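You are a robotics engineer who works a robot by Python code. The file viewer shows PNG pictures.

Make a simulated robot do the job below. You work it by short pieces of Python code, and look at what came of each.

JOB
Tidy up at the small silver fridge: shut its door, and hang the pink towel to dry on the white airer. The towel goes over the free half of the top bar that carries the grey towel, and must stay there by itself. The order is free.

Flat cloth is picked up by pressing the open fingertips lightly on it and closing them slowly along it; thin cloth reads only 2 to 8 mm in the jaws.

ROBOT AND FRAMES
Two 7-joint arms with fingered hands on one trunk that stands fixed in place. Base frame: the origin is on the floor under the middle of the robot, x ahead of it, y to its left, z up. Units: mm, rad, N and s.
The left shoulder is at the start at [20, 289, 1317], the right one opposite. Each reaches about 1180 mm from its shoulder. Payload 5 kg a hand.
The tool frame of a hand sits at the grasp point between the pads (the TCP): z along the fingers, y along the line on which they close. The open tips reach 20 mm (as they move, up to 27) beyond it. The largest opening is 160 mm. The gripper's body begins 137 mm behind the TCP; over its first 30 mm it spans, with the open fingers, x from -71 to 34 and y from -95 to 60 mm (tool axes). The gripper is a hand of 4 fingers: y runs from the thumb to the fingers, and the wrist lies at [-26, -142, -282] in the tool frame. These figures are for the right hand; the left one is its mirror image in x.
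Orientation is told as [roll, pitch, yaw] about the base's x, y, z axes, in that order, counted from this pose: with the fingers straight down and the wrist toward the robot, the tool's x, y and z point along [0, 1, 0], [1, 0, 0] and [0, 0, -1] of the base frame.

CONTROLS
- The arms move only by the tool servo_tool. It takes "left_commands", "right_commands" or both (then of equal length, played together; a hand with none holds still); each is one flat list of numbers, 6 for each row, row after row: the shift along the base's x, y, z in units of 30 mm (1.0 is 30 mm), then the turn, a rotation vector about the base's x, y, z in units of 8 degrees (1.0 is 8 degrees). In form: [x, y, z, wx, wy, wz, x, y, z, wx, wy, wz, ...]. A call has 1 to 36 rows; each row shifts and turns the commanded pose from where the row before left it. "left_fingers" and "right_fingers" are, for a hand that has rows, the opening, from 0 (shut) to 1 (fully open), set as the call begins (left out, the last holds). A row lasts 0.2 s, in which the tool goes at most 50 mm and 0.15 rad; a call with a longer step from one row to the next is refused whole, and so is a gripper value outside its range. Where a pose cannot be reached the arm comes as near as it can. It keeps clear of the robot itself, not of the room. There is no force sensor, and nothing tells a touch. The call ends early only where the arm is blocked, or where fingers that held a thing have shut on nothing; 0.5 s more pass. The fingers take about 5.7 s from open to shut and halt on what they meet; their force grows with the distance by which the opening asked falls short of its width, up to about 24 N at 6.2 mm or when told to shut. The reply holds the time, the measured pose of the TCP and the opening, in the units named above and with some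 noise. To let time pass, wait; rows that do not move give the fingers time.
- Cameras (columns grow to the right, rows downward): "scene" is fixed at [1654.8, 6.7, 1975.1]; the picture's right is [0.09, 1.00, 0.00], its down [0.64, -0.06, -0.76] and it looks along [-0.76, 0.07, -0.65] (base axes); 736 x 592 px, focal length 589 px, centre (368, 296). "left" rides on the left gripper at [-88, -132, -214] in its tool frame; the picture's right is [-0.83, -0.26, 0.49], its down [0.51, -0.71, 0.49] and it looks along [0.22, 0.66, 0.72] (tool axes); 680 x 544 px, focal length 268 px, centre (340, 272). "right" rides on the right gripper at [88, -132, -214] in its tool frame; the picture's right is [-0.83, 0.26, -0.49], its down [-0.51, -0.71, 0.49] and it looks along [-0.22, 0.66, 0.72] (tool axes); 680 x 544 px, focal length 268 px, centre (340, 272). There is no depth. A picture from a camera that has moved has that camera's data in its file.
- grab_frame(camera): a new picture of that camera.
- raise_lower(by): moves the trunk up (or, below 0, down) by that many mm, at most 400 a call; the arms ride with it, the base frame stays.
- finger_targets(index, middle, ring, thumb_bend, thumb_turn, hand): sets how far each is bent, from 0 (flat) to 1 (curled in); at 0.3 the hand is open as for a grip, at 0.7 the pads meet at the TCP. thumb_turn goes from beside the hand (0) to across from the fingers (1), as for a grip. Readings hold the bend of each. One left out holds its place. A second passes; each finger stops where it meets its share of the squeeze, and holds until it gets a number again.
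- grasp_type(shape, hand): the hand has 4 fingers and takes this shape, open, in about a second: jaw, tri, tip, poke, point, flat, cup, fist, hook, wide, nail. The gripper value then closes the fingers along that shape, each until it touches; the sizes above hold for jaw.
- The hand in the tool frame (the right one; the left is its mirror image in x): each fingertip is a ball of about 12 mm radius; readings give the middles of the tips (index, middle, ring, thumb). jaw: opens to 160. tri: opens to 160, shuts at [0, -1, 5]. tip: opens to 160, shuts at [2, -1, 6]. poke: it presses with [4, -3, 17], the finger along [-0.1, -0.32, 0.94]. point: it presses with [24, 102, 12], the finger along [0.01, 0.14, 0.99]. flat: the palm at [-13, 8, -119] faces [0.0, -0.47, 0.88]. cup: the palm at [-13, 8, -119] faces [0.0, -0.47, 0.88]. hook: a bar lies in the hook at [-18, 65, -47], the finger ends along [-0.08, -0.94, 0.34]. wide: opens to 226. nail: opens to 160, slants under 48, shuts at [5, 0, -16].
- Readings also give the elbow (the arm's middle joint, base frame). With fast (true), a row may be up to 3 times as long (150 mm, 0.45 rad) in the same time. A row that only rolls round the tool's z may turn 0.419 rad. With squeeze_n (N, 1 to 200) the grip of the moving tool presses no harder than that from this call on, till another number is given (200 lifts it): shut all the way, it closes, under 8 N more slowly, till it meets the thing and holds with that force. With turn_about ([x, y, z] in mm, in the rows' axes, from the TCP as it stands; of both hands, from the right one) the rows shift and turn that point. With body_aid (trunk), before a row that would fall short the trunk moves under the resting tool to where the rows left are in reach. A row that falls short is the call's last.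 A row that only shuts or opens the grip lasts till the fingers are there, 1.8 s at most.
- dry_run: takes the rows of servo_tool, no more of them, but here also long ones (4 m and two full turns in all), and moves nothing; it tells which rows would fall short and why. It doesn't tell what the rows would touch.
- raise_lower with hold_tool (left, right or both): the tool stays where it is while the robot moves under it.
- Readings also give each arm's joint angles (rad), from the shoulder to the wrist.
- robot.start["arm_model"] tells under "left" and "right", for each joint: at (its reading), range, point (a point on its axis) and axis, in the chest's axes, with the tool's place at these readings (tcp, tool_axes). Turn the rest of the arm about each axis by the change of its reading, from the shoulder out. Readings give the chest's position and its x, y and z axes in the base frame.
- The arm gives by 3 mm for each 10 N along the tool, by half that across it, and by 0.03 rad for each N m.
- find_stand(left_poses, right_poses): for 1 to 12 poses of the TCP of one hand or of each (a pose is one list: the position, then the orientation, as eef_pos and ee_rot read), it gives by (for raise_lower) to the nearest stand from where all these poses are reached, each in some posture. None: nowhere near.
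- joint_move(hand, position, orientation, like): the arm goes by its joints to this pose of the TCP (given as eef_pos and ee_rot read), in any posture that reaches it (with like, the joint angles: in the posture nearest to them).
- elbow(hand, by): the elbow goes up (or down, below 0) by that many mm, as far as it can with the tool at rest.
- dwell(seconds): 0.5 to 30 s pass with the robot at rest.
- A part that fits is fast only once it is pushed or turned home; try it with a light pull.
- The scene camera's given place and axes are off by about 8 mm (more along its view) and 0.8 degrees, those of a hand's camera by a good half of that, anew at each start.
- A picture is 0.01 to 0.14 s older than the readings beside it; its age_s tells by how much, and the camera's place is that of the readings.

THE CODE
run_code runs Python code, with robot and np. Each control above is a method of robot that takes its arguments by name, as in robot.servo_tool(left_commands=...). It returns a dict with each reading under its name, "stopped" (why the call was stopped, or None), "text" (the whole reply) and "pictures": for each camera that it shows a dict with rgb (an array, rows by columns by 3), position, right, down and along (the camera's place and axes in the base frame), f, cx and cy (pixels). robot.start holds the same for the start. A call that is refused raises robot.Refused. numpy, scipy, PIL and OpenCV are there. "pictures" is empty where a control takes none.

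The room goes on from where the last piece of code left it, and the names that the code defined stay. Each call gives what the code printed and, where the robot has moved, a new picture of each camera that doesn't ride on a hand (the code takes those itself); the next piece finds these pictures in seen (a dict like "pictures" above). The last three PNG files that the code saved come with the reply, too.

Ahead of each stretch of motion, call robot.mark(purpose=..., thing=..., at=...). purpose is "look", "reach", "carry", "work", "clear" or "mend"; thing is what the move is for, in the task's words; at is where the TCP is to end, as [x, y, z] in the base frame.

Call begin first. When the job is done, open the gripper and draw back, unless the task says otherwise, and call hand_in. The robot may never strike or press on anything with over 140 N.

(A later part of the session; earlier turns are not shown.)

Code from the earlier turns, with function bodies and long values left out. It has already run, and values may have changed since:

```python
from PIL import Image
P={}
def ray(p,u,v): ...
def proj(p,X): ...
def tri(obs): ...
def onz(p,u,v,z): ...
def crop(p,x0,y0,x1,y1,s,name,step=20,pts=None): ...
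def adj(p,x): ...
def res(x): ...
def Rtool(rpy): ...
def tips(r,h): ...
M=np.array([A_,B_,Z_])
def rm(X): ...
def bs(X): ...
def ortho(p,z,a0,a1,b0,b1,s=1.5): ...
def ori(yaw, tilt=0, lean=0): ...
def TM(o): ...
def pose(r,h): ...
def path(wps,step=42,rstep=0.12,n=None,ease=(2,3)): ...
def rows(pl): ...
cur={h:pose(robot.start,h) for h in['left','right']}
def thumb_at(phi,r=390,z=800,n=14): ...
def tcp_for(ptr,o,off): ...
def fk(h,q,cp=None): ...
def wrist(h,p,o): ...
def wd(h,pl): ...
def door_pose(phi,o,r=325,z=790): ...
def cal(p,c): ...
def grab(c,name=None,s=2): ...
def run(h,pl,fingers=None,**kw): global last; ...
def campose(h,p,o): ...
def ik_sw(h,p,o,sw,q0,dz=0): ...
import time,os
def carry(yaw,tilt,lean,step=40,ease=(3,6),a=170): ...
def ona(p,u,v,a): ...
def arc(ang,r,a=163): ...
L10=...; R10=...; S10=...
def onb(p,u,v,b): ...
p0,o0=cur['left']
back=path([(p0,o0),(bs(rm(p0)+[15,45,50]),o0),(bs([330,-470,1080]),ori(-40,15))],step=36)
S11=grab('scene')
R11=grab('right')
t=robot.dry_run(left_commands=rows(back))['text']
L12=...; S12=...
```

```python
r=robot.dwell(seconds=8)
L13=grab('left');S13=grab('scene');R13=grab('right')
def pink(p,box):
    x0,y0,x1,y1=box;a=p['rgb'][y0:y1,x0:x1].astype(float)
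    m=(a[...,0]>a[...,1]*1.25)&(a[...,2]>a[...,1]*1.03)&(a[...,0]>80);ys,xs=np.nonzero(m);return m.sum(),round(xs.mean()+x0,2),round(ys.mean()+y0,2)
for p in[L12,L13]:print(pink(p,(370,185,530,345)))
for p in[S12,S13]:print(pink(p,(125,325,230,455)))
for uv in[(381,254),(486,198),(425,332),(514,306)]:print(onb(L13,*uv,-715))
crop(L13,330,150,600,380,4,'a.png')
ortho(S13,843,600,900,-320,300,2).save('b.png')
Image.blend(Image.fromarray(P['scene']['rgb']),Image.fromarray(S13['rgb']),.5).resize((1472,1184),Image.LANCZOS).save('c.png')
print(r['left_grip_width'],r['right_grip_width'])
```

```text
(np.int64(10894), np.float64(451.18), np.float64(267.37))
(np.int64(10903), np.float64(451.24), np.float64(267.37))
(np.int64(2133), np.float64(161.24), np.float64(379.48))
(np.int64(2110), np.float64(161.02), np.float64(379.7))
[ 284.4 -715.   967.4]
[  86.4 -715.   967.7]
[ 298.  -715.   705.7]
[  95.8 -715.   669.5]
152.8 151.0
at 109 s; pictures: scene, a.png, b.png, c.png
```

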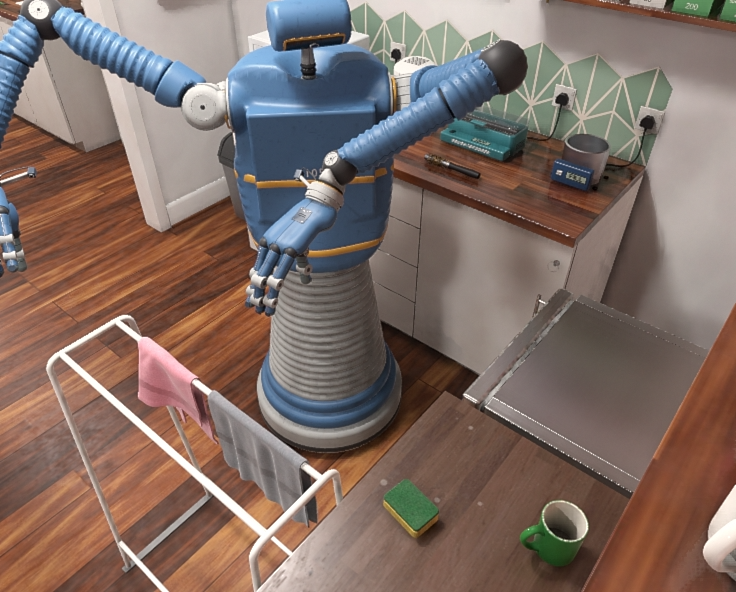

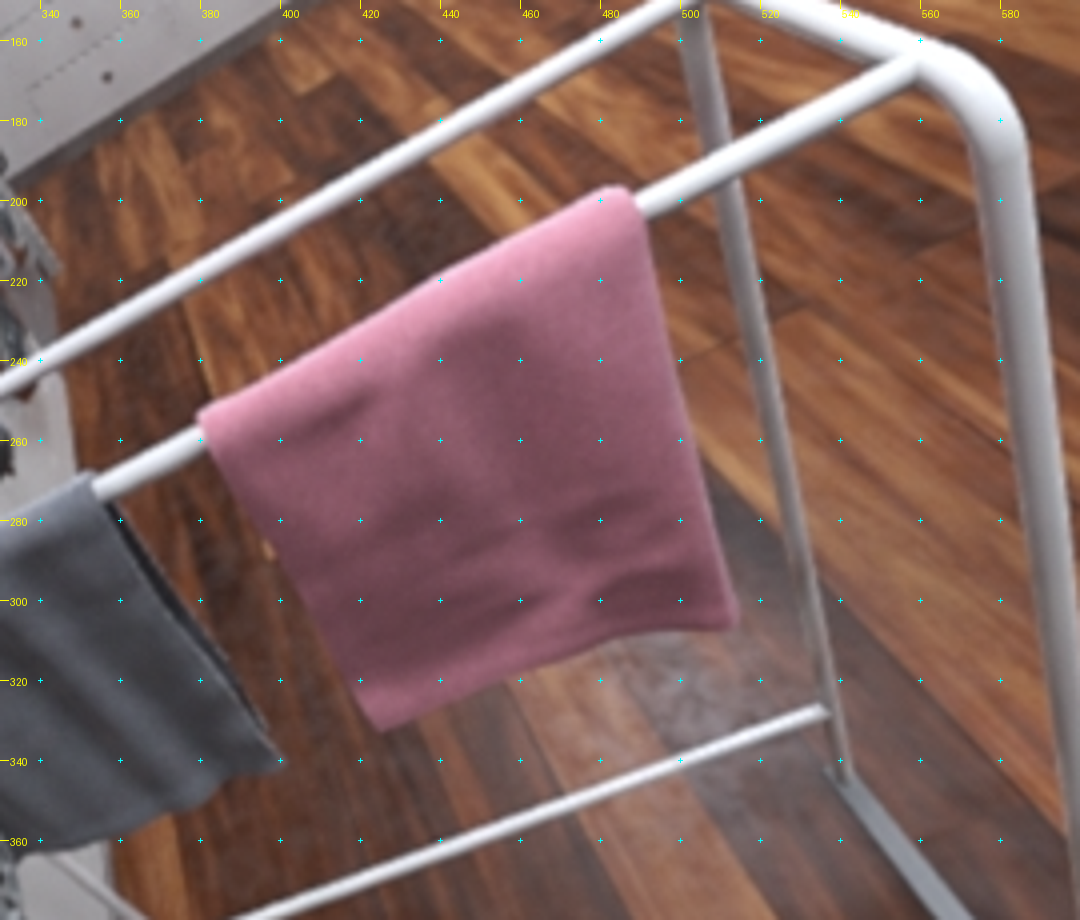

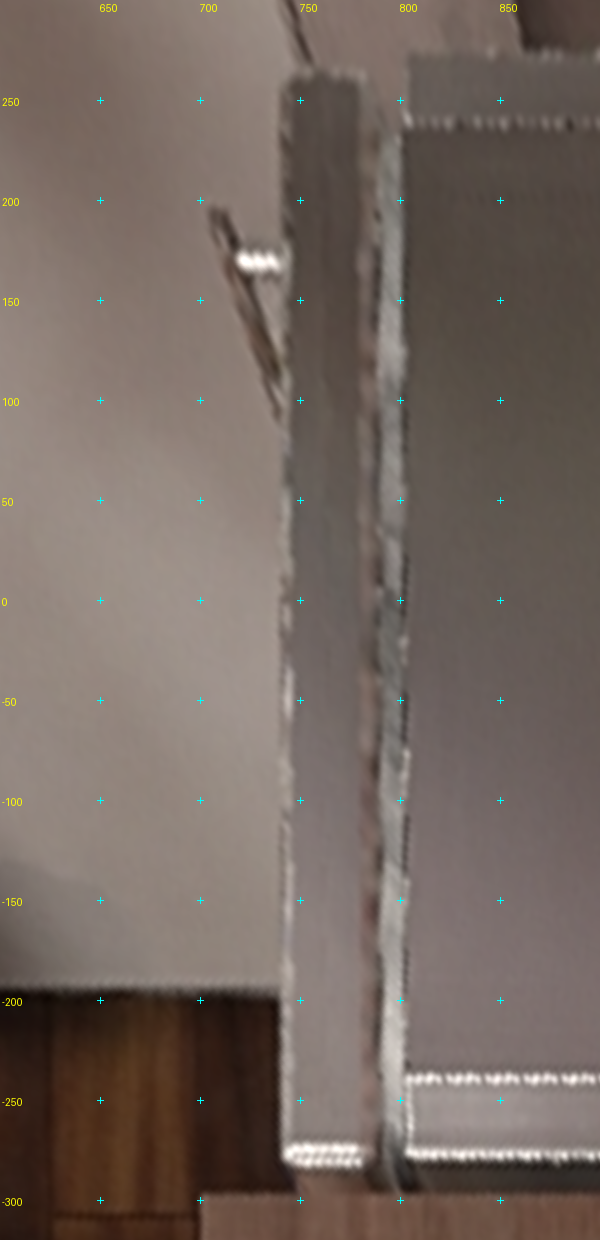

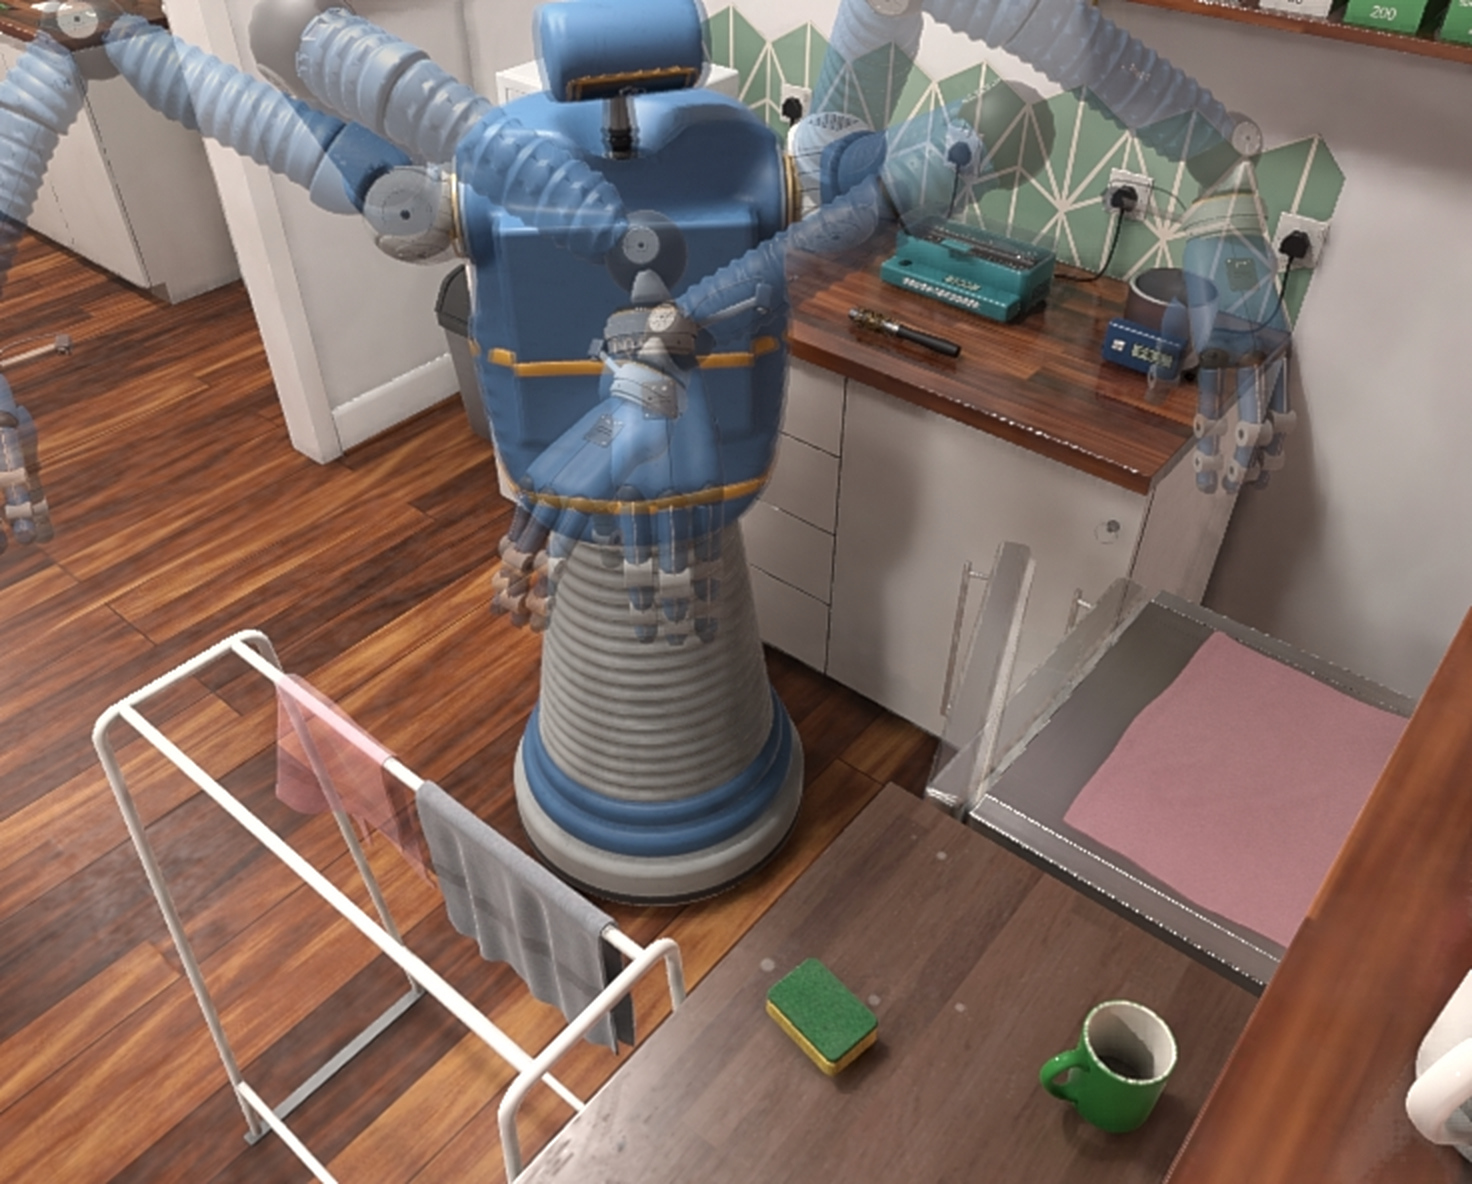

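Request:
hand_in()

```text
Handed in.
```

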